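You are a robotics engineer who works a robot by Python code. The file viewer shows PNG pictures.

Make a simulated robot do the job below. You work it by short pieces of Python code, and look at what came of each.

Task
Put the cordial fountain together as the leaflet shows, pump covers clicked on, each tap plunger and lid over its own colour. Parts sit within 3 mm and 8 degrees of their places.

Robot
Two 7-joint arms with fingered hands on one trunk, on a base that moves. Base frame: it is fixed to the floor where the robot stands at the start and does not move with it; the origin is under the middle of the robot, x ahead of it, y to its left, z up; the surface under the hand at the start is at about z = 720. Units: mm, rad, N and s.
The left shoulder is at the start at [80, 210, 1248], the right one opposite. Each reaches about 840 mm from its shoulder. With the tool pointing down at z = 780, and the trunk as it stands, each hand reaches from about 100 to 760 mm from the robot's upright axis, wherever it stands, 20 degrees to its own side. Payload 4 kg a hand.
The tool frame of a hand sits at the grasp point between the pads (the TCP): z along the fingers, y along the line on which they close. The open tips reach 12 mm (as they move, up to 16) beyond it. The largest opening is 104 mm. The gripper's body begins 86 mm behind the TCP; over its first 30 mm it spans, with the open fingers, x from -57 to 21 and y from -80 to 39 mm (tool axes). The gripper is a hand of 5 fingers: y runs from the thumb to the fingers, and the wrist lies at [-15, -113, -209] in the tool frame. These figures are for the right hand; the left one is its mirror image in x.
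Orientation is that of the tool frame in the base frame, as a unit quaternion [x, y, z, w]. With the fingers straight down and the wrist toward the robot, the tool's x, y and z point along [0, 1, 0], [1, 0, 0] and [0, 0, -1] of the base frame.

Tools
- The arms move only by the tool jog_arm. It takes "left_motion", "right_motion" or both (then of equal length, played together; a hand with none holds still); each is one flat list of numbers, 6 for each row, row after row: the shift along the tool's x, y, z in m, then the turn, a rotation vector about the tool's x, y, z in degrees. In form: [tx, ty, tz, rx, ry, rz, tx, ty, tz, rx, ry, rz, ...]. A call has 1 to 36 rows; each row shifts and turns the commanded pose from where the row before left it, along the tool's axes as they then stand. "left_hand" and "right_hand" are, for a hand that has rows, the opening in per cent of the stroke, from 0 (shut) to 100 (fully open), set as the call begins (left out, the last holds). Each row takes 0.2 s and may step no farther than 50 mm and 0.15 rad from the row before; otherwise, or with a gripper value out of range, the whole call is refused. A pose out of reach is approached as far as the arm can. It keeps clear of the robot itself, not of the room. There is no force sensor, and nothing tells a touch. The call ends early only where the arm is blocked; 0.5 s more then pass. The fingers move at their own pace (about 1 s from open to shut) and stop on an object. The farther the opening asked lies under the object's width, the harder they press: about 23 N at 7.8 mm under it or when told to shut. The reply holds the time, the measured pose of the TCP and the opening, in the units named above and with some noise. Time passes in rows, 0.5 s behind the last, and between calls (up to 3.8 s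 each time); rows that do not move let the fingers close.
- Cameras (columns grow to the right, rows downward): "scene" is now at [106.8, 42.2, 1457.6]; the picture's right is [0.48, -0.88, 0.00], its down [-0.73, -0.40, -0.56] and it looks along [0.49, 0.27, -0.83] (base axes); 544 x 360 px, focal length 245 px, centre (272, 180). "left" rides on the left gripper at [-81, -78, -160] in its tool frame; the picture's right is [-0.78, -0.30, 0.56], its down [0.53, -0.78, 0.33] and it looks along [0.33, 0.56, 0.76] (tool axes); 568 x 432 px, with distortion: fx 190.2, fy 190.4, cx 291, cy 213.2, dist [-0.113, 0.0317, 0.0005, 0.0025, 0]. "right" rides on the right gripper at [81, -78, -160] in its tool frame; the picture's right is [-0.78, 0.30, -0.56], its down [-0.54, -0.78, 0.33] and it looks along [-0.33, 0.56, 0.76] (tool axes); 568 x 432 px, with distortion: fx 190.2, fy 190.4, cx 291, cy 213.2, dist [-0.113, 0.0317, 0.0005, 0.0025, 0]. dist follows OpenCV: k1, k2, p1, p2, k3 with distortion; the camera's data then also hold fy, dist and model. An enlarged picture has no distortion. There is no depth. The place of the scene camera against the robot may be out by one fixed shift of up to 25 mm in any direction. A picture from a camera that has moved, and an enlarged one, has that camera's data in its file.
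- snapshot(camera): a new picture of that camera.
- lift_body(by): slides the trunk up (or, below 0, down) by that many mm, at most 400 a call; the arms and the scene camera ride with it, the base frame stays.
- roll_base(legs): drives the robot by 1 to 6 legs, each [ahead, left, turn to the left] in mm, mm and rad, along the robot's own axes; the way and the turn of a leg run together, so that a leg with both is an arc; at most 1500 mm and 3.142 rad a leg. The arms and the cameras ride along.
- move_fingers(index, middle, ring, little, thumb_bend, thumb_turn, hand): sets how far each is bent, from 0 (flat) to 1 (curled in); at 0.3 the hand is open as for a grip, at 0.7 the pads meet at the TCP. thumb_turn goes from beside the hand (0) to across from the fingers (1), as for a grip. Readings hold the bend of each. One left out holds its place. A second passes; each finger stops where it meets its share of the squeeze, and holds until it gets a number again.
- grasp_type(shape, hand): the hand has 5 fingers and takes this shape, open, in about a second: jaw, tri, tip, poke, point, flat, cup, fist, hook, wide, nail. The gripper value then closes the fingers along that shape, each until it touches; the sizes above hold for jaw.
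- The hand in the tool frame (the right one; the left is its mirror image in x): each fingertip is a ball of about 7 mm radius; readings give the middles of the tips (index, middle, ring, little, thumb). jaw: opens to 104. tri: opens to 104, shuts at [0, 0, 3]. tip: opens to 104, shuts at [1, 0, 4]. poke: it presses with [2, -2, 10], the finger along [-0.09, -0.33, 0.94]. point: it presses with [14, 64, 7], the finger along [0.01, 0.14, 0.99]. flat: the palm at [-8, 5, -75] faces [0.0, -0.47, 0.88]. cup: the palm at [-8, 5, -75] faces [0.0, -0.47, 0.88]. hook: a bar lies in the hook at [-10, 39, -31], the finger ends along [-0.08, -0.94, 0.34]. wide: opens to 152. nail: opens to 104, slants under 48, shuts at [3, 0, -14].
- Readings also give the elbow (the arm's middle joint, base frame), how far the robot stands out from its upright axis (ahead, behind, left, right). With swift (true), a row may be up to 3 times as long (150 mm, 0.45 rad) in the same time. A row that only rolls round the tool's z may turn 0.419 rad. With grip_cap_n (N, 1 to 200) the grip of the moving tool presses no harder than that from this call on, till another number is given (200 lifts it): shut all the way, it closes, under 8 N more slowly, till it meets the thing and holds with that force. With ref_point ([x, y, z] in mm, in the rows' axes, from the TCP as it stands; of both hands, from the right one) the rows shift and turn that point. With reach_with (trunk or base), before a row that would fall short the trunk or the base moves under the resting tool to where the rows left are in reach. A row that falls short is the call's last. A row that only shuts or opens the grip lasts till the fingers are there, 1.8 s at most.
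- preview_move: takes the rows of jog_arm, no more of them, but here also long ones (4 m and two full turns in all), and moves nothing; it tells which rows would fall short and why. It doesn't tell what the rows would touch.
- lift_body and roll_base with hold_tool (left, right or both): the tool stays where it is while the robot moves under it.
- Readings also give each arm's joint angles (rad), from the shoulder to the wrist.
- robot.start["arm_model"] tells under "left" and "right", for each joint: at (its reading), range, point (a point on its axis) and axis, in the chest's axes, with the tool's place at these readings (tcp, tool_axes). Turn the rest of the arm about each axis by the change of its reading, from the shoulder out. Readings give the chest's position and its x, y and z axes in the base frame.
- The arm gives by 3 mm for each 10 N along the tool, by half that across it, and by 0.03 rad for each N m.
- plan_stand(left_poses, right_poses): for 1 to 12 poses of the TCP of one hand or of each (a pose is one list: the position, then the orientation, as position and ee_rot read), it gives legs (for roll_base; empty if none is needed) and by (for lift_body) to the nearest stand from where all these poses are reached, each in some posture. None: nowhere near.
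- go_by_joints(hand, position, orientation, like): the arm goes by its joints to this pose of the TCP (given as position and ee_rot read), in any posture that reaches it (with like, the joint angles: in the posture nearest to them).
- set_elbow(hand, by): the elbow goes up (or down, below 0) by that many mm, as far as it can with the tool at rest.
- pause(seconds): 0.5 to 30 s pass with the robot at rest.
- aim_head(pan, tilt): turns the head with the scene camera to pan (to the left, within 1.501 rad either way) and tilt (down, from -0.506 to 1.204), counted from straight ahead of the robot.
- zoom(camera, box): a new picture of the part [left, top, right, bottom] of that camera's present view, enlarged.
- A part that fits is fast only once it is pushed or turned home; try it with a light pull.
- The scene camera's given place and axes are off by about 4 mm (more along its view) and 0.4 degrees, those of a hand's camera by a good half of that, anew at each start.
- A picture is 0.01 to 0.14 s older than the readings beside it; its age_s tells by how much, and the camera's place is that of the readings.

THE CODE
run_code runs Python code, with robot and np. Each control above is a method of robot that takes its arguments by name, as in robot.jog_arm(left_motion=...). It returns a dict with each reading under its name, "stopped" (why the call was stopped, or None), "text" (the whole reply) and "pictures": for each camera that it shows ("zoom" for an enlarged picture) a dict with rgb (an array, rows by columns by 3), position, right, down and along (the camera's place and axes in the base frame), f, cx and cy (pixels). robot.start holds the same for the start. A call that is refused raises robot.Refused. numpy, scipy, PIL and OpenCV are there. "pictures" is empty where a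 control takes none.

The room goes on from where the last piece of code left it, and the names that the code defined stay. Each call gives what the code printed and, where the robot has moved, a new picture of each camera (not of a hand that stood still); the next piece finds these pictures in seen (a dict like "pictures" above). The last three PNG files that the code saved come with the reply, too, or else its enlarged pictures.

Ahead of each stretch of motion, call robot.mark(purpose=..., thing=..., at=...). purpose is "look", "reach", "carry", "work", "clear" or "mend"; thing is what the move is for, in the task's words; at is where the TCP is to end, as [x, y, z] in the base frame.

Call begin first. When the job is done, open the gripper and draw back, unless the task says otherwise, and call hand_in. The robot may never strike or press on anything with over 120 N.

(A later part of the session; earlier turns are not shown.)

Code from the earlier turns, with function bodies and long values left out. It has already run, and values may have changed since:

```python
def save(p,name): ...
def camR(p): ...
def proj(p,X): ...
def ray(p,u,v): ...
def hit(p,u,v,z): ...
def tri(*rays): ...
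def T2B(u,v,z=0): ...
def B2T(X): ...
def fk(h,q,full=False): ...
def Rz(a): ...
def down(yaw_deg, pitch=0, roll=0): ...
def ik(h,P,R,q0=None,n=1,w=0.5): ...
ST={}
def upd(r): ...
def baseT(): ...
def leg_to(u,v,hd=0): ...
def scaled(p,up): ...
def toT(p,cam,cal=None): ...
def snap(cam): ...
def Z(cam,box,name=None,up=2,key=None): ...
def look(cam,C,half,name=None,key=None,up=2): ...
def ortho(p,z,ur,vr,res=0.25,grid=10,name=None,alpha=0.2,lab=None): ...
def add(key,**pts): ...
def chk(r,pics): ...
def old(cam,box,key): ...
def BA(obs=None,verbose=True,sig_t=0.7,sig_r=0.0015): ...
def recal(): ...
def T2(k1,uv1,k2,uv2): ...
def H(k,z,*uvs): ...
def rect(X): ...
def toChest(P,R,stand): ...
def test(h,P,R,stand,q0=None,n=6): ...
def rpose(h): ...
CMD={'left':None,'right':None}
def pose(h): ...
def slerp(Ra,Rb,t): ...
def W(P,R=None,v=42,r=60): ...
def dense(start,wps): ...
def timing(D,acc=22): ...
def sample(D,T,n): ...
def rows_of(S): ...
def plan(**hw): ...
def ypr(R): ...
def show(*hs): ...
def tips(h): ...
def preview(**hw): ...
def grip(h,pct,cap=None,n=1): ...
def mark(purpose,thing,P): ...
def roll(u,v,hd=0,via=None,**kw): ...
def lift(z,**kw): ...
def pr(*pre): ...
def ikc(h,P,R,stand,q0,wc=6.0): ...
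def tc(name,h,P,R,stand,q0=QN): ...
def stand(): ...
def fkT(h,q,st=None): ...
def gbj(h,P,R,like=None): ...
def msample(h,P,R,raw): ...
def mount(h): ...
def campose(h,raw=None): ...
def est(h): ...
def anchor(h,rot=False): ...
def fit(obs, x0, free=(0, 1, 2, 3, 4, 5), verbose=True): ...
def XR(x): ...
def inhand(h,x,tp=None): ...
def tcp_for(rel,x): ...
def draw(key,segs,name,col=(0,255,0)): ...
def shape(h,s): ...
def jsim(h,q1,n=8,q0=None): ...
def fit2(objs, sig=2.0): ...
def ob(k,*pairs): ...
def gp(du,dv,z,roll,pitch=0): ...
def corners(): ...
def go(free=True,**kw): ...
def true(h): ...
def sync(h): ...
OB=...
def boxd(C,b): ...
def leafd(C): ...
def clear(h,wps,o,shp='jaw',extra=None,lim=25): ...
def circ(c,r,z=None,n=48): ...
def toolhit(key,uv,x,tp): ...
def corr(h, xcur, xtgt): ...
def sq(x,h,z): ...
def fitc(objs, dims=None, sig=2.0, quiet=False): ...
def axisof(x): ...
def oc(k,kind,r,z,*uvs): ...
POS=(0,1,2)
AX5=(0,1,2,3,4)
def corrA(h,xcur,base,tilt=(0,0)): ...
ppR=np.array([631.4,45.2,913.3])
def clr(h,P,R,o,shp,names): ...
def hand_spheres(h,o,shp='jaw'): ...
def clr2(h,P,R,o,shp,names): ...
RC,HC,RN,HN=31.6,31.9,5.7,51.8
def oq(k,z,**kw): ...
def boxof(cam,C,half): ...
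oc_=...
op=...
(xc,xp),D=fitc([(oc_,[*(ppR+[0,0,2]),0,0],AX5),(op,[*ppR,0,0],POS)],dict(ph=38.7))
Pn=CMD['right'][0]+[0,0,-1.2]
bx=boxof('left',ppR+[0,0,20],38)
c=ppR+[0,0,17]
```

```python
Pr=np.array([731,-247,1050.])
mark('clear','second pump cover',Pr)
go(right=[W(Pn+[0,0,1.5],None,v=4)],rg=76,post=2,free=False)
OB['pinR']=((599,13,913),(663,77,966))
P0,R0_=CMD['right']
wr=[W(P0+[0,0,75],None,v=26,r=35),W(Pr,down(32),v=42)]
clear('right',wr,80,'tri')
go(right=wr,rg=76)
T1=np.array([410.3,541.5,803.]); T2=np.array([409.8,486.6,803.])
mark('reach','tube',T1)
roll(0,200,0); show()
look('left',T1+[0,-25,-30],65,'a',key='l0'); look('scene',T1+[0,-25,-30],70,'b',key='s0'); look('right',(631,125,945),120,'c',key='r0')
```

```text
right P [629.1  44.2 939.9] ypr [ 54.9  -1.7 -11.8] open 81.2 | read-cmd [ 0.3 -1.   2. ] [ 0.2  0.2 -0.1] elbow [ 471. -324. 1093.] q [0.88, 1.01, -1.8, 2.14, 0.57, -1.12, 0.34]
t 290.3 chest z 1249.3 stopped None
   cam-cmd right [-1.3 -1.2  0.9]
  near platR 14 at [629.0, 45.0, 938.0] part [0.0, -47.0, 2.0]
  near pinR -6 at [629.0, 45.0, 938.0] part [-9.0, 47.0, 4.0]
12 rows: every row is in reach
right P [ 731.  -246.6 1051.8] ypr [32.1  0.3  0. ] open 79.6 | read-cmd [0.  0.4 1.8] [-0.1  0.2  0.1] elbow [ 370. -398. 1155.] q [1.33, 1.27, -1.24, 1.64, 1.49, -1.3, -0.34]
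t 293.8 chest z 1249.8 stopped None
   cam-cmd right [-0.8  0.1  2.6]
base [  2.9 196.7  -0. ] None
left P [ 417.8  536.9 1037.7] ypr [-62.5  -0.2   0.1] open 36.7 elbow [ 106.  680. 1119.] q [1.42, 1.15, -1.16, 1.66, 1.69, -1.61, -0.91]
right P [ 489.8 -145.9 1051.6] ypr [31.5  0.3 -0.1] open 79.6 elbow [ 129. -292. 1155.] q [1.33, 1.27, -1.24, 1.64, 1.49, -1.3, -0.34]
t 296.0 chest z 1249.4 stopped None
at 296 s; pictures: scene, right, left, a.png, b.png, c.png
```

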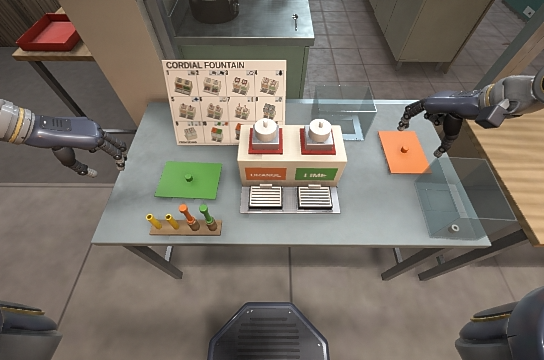

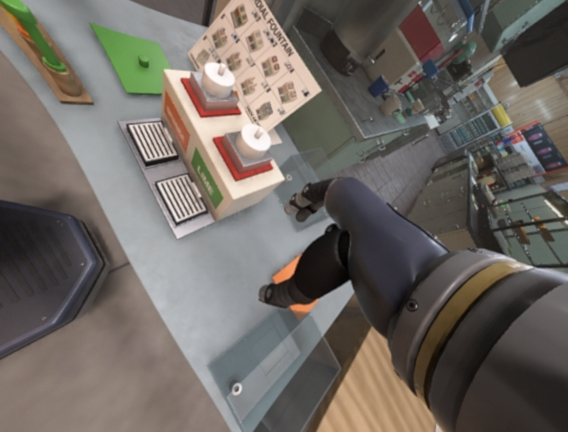

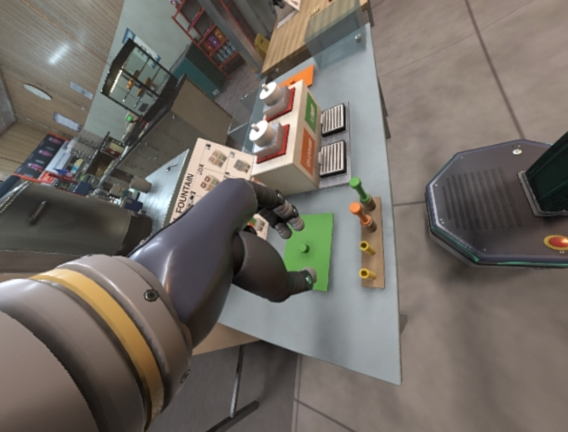

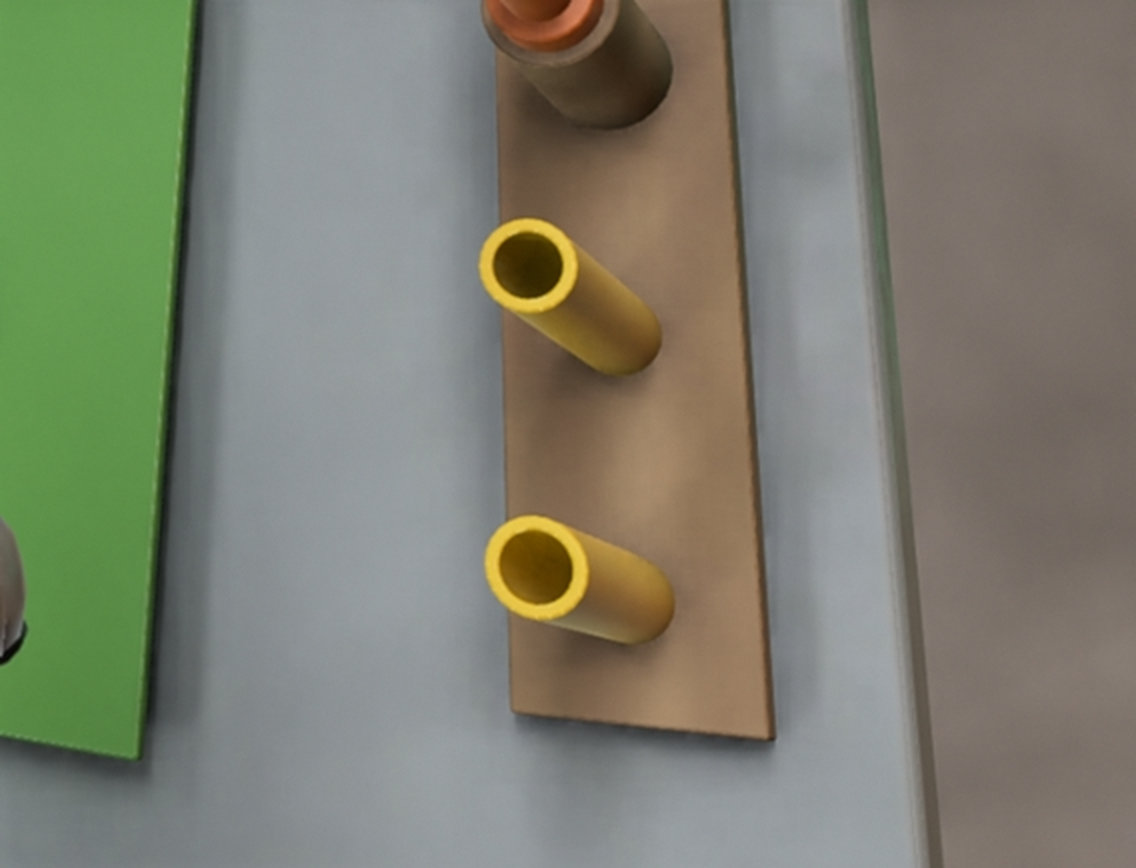

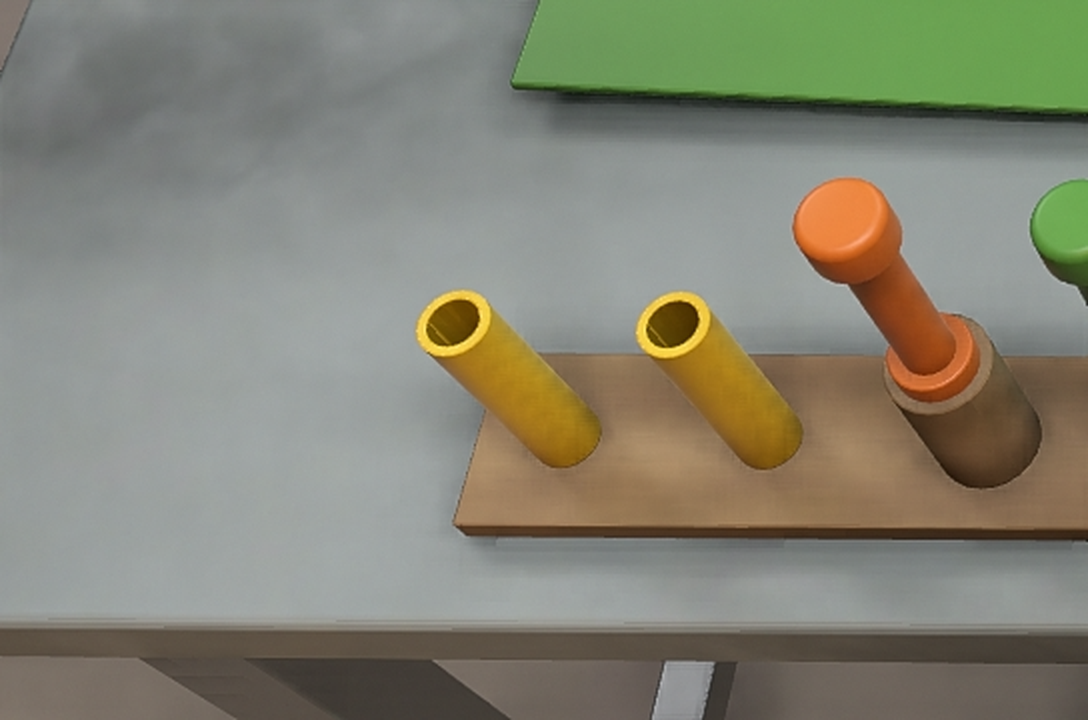

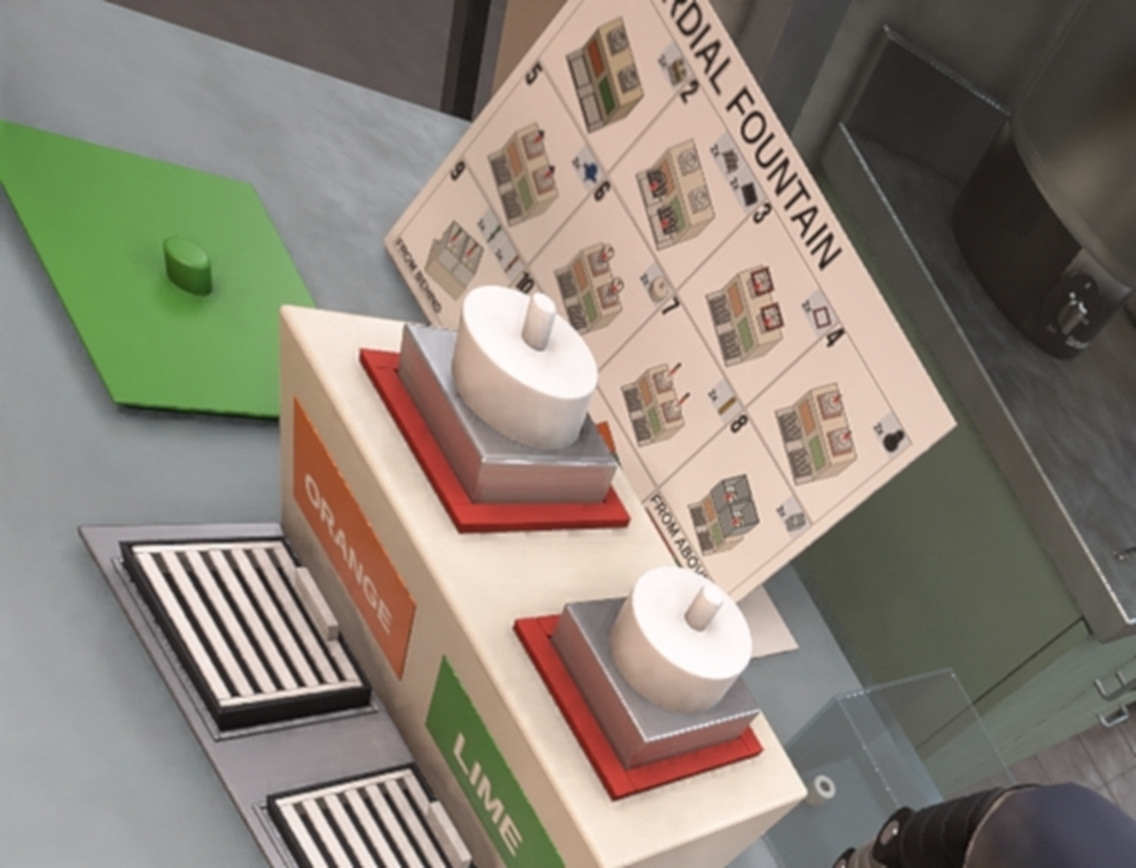

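```python
o1=oc('l0','c','ro','h',(485,566),(535,516),(590,570),(540,621))+oc('l0','c','ri','h',(499,566),(535,530),(573,570),(538,605))+oc('l0','c','ro',0,(676,603),(635,644))+oc('l0','s','ro',0,(620,553),(590,634))
o1+=oc('s0','c','ro','h',(416,330),(462,290),(492,317),(445,357))+oc('s0','c','ri','h',(426,328),(460,300),(480,319),(448,346))+oc('s0','c','ro',0,(602,432),(560,468))+oc('s0','s','ro',0,(540,356),(485,408))
o2=oc('l0','c','ro','h',(479,266),(527,218),(578,266),(529,313))+oc('l0','c','ri','h',(493,266),(527,233),(563,266),(529,299))+oc('l0','c','ro',0,(662,337),(620,376))
o2+=oc('s0','c','ro','h',(636,331),(682,292),(712,320),(667,358))+oc('s0','c','ro',0,(803,434),(763,470))
(xt1,xt2),TD=fitc([(o1,[410,541,733,0,0],AX5),(o2,[410,487,733,0,0],AX5)],dict(ro=9,ri=6.3,h=70))
```

```text
fit [410.3 542.3 728.2  -0.1  -0.1]
fit [409.8 487.1 728.2  -0.   -0. ]
dims {'ro': 9.0, 'ri': 6.4, 'h': 74.7} res [0, 0, 1, 1, 0, 1, 0, 0, 1, 1, 4, 1, 0, 0, 1, 0, 1, 0, 0, 1, 0, 0, 0, 0, 0, 1, 0, 0, 0, 1, 0, 0, 1, 1, 1, 1, 1, 0, 1, 1] shifts {'l0': [-0.2, 0.2, 0.1], 's0': [0.2, -0.2, -0.1]}
at 296 s; pictures: none, as the robot has not moved
```

```python
TO,TI,TL=9.0,6.4,74.8
sync('left')
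Rg=down(-38); Pg=xt1[:3]+[0,0,50]-Rg@[0,0,3.7]
wp=[W(Pg+[0,0,70],Rg,v=42,r=30),W(Pg,Rg,v=18)]
clear('left',wp,36,'tri')
go(left=wp,lg=32)
print(ST['left_fingertips'])
look('left',xt1[:3]+[0,0,45],42,'a',key='l0'); look('scene',xt1[:3]+[0,0,40],55,'b',key='s0'); look('right',xt1[:3]+[0,0,40],60,'c',key='r0')
```

```text
near tu1 4 at [410.0, 542.0, 803.0] part [-0.0, -25.0, 2.0]
  near tu2 12 at [410.0, 542.0, 789.0] part [-9.0, 30.0, -12.0]
10 rows: every row is in reach
left P [411.3 544.5 782.4] ypr [-38.2   0.1  -0.1] open 33.3 | read-cmd [1.  2.2 0.5] [-0.   0.1 -0.2] elbow [  36.  572. 1002.] q [1.75, 0.6, -1.59, 1.47, 1.15, -1.1, -1.04]
t 298.4 chest z 1251.2 stopped None
   cam-cmd left [1.4 2.2 1.2]
[[-8.9, 23.5, 4.0], [8.0, 23.9, 4.0], [24.7, -7.5, -54.8], [38.0, -7.6, -62.2], [0.0, -24.9, 2.7]]
at 298 s; pictures: scene, left, a.png, b.png, c.png
```

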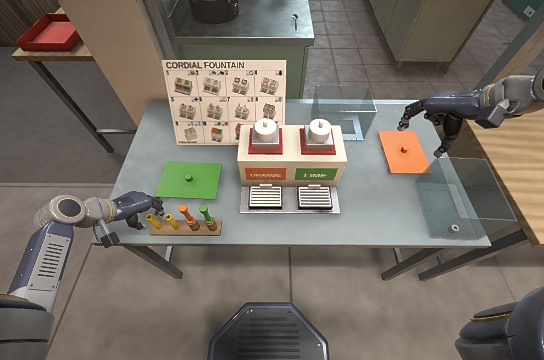

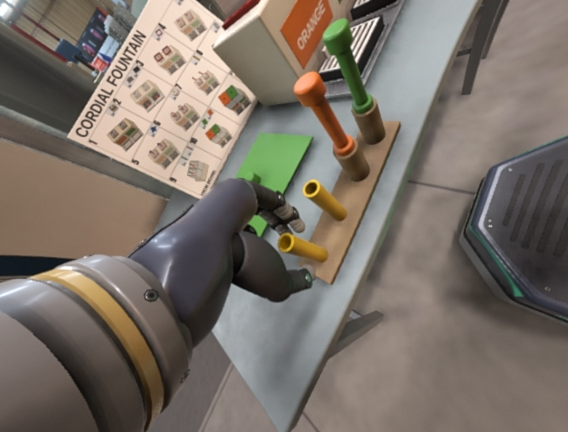

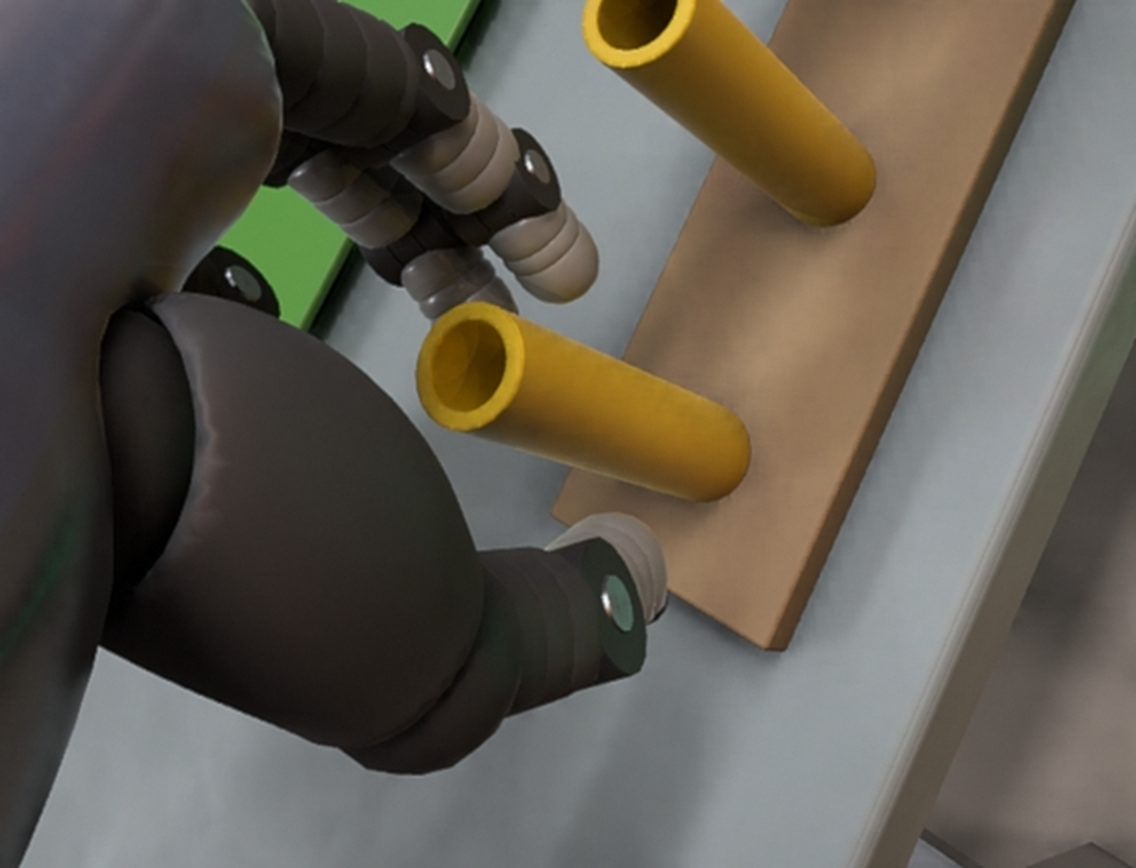

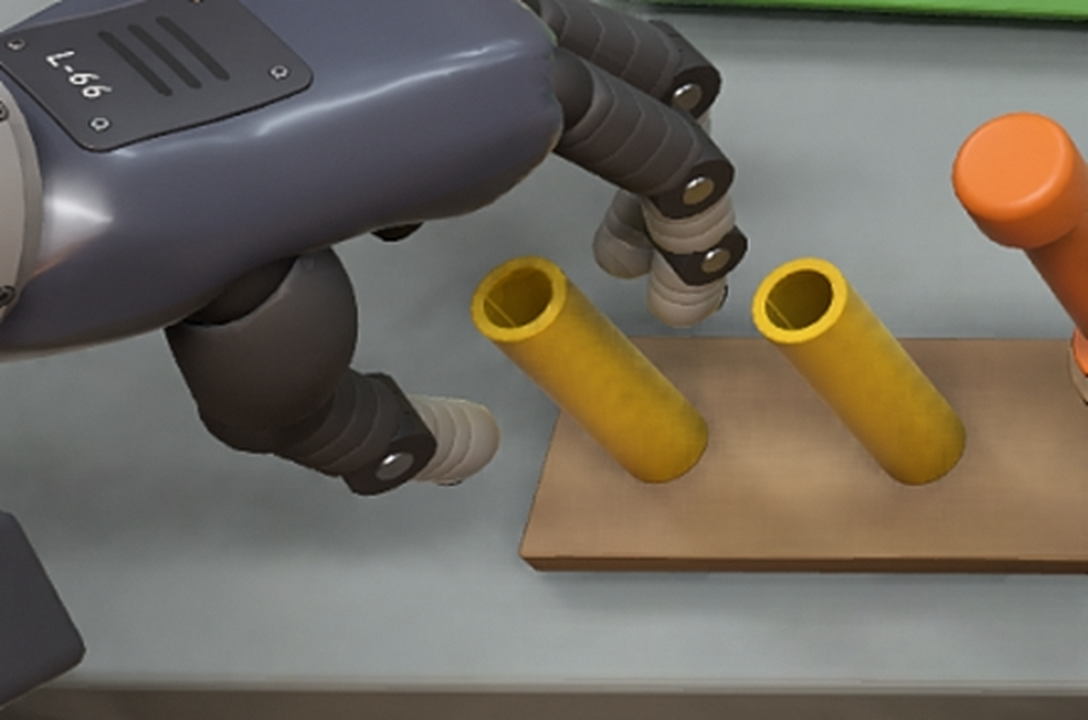

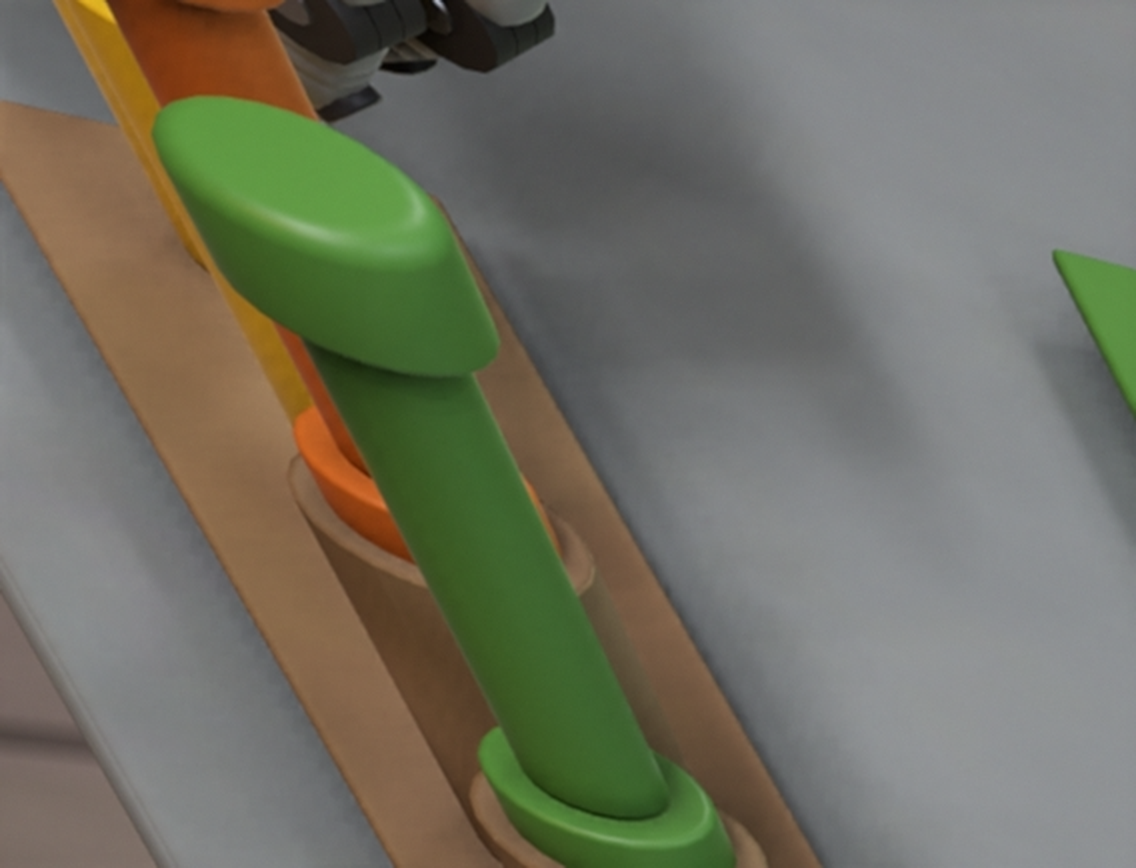

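```python
o=oc('l0','c',TO,TL,(415,372),(478,301),(524,360),(460,432))+oc('l0','c',TI,TL,(431,370),(475,319),(507,361),(464,412))+oc('l0','c',TO,0,(751,450),(705,501))+oc('l0','s',TO,0,(650,375),(620,479))
o+=oc('s0','c',TO,TL,(471,307),(530,257),(567,291),(508,343))+oc('s0','c',TO,0,(709,438),(657,483))
(xt,),_=fitc([(o,[410,541,728,0,0],POS)]); P,R=campose('left'); t=R.T@(xt[:3]+[0,0,50]-P); print(t)
```

```text
fit [410.3 542.1 729.    0.    0. ]
dims {} res [1, 0, 1, 1, 0, 1, 0, 0, 0, 2, 1, 0, 0, 0, 0, 1, 0, 1] shifts {'l0': [-0.5, 0.1, -0.5], 's0': [0.5, -0.1, 0.5]}
[-2.7  0.4  4.1]
at 298 s; pictures: none, as the robot has not moved
```

```python
P0,R0_=CMD['left']
go(left=[W(P0+R0_@[-2.6,0,0.3],None,v=4)],free=False)
grip('left',0,cap=8,n=4)
P0,R0_=CMD['left']
tb=np.array([-0.3,0,53.8])
Rh=down(-58); Ph=ppR+[0,0,HN+8]-Rh@tb
wp=[W(P0+[0,0,40],None,v=12,r=10),W(P0+[10,-5,170],None,v=40,r=70),W((555,215,1045),down(-55),v=48,r=90),W(Ph+[-15,35,12],Rh,v=46,r=25),W(Ph,Rh,v=20)]
OB.pop('tu1',None)
clear('left',wp,18,'tri',[((0,0,z),9) for z in (20,45)])
mark('carry','tube',ppR+[0,0,HC+54])
if ST['left_opening']>8:
    go(left=wp)
    print(ST['left_fingertips'])
    c=ppR+[0,0,75]
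    look('left',c,45,'a',key='l0'); look('right',c,45,'b',key='r0'); look('scene',c,50,'c',key='s0')
```

```text
left P [409.1 541.7 783.2] ypr [-38.1   0.1  -0.1] open 33.3 | read-cmd [0.5 1.5 1.6] [-0.   0.1 -0.1] elbow [  33.  571. 1005.] q [1.77, 0.59, -1.6, 1.48, 1.14, -1.1, -1.04]
t 299.0 chest z 1251.2 stopped None
   cam-cmd left [-0.4  1.6  0.7]
left P [409.3 541.6 783.2] ypr [-38.2   0.1  -0.1] open 8.1 | read-cmd [0.6 1.4 1.6] [-0.   0.1 -0.2] elbow [  33.  571. 1005.] q [1.77, 0.59, -1.6, 1.48, 1.14, -1.1, -1.04]
t 301.3 chest z 1251.2 stopped None
[[-8.5, 7.5, 4.4], [8.9, 9.7, 5.1], [25.0, -5.0, -64.2], [36.1, -6.7, -68.4], [-0.2, -15.6, 2.9]]
  near pinR 7 at [632.0, 45.0, 1027.0] part [0.0, 0.0, 45.0]
  near tu2 11 at [409.0, 540.0, 782.0] part [-12.0, 40.0, -35.0]
21 rows: every row is in reach
left P [ 633.6   43.5 1028. ] ypr [-57.7  -0.    0. ] open 8.2 | read-cmd [ 1.9 -1.9  1.1] [0.  0.  0.3] elbow [ 377.  360. 1190.] q [-0.22, 1.4, -1.08, 0.59, 1.25, -1.07, -0.31]
t 306.8 chest z 1251.4 stopped None
   cam-cmd left [ 0.6 -2.2  1. ]
[[-8.5, 7.5, 4.4], [8.9, 9.7, 5.1], [25.4, -4.0, -66.3], [36.8, -5.9, -70.7], [-0.7, -14.9, 3.1]]
at 307 s; pictures: scene, left, a.png, b.png, c.png
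```

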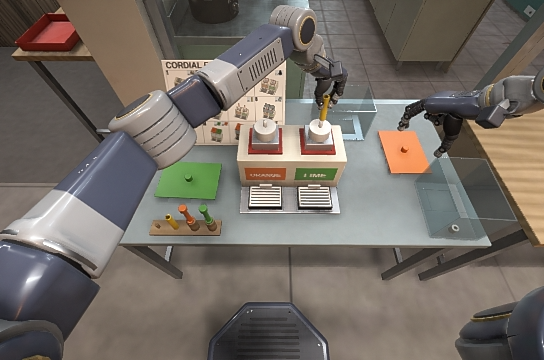

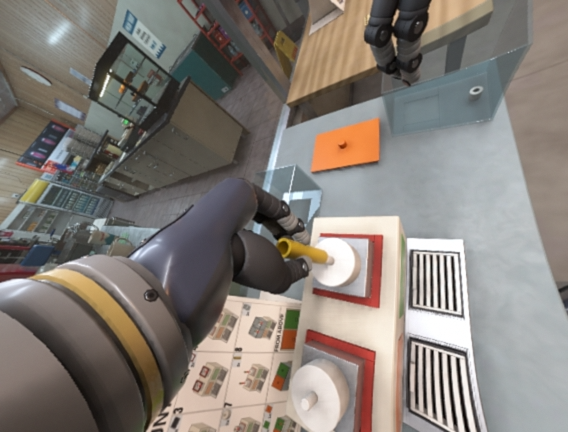

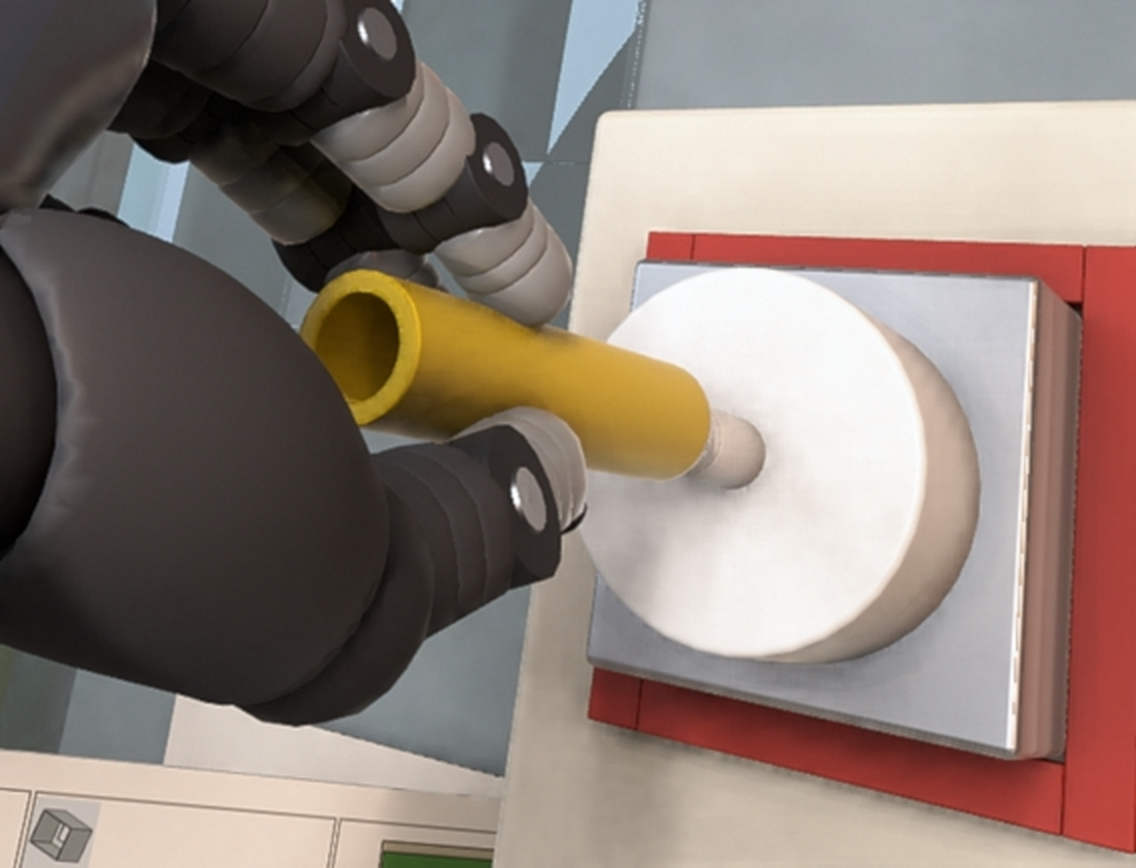

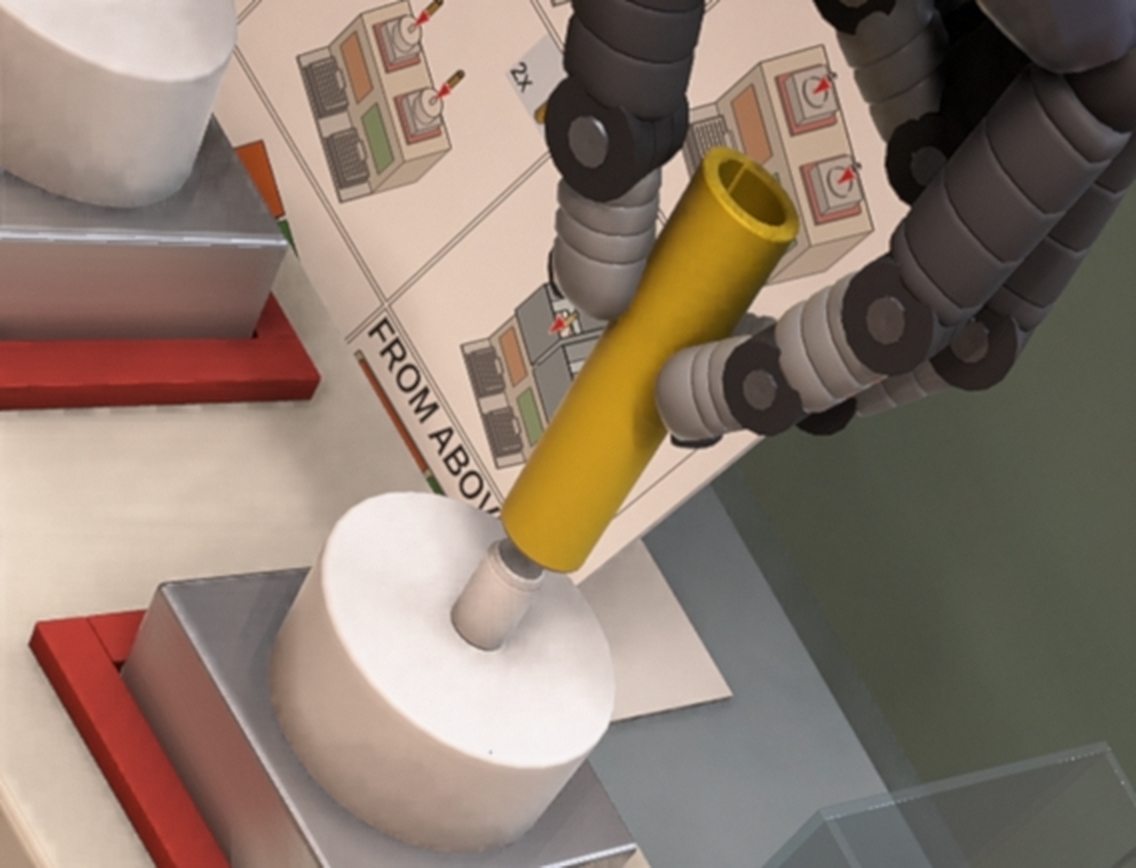

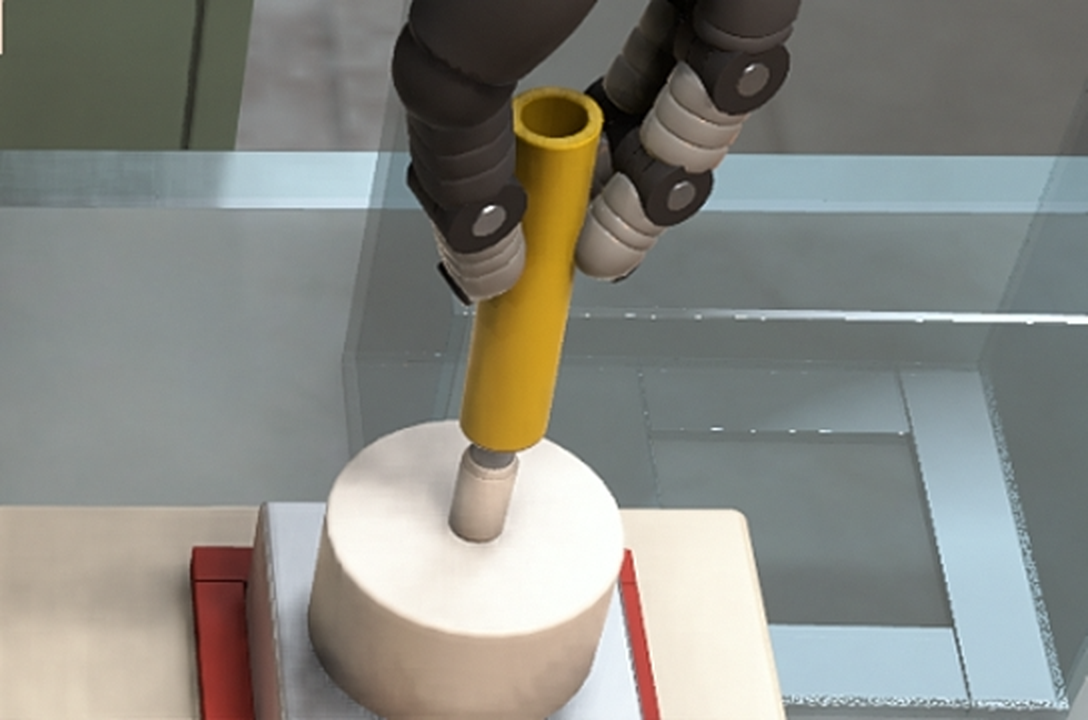

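```python
ot=oc('l0','c',TO,TL,(365,269),(420,340),(365,427),(303,325))+oc('l0','c',TI,TL,(362,291),(399,340),(360,402))+oc('l0','c',TO,0,(711,420),(665,478))+oc('l0','s',TO,0,(650,357),(620,474))
ot+=oc('r0','c',TO,TL,(722,147),(798,222),(770,242),(703,170))+oc('r0','c',TO,0,(560,573),(502,520))+oc('r0','s',TO,0,(550,421),(620,505),(680,203))
ot+=oc('s0','c',TO,TL,(557,87),(603,117),(557,152))+oc('s0','c',TO,0,(503,451))+oc('s0','s',TO,0,(466,385),(552,395))
on=oc('l0','c',RN,HC,(765,453),(730,489))+oc('l0','c',RC,HC,(755,268),(925,450),(775,661),(620,600))+oc('l0','c',RC,0,(980,485))
on+=oc('r0','c',RN,HC,(451,620),(488,650))+oc('r0','s',RN,0,(470,580),(523,615))+oc('r0','c',RC,HC,(321,570),(410,491),(614,685),(535,767))+oc('r0','c',RC,0,(272,675),(475,849))
on+=oc('s0','c',RN,HC,(476,543))+oc('s0','s',RN,0,(454,495),(512,495))+oc('s0','c',RC,HC,(326,520),(624,535),(480,635),(440,421))
(xt,xn),_=fitc([(ot,[*(ppR+[0,0,60]),0,0],AX5),(on,[*ppR,0,0],POS)])
print(xt[:3]-xn[:3]-[0,0,HN])
```

```text
fit [631.5  43.4 974.    1.2   2.5]
fit [630.8  44.7 913.5   0.    0. ]
dims {} res [0, 0, 2, 2, 0, 2, 1, 1, 2, 1, 1, 2, 0, 2, 0, 1, 0, 1, 3, 2, 1, 0, 3, 1, 1, 2, 1, 1, 2, 0, 5, 1, 1, 1, 1, 0, 2, 3, 0, 1, 3, 3, 2, 1, 0, 2, 1, 0, 1, 0] shifts {'l0': [1.7, 0.2, -1.6], 'r0': [-1.6, 0.3, 1.0], 's0': [-0.1, -0.6, 0.6]}
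[ 0.7 -1.3  8.7]
at 307 s; pictures: none, as the robot has not moved
```

```python
Pn,Rn=corrA('left',xt,xn[:3]+[0,0,HN+1.5])
go(left=[W(Pn,Rn,v=4)])
c=ppR+[0,0,70]
look('left',c,40,'a',key='l0'); look('right',c,42,'b',key='r0'); look('scene',c,45,'c',key='s0')
```

```text
left P [ 631.3   42.2 1022. ] ypr [-57.8   1.8   2.3] open 8.2 | read-cmd [ 1.5 -2.   2.3] [0.2 0.2 0.2] elbow [ 374.  355. 1190.] q [-0.23, 1.4, -1.1, 0.59, 1.21, -1.08, -0.28]
t 307.7 chest z 1251.4 stopped None
   cam-cmd left [ 1.2 -0.1  0.4]
at 308 s; pictures: scene, left, a.png, b.png, c.png
```

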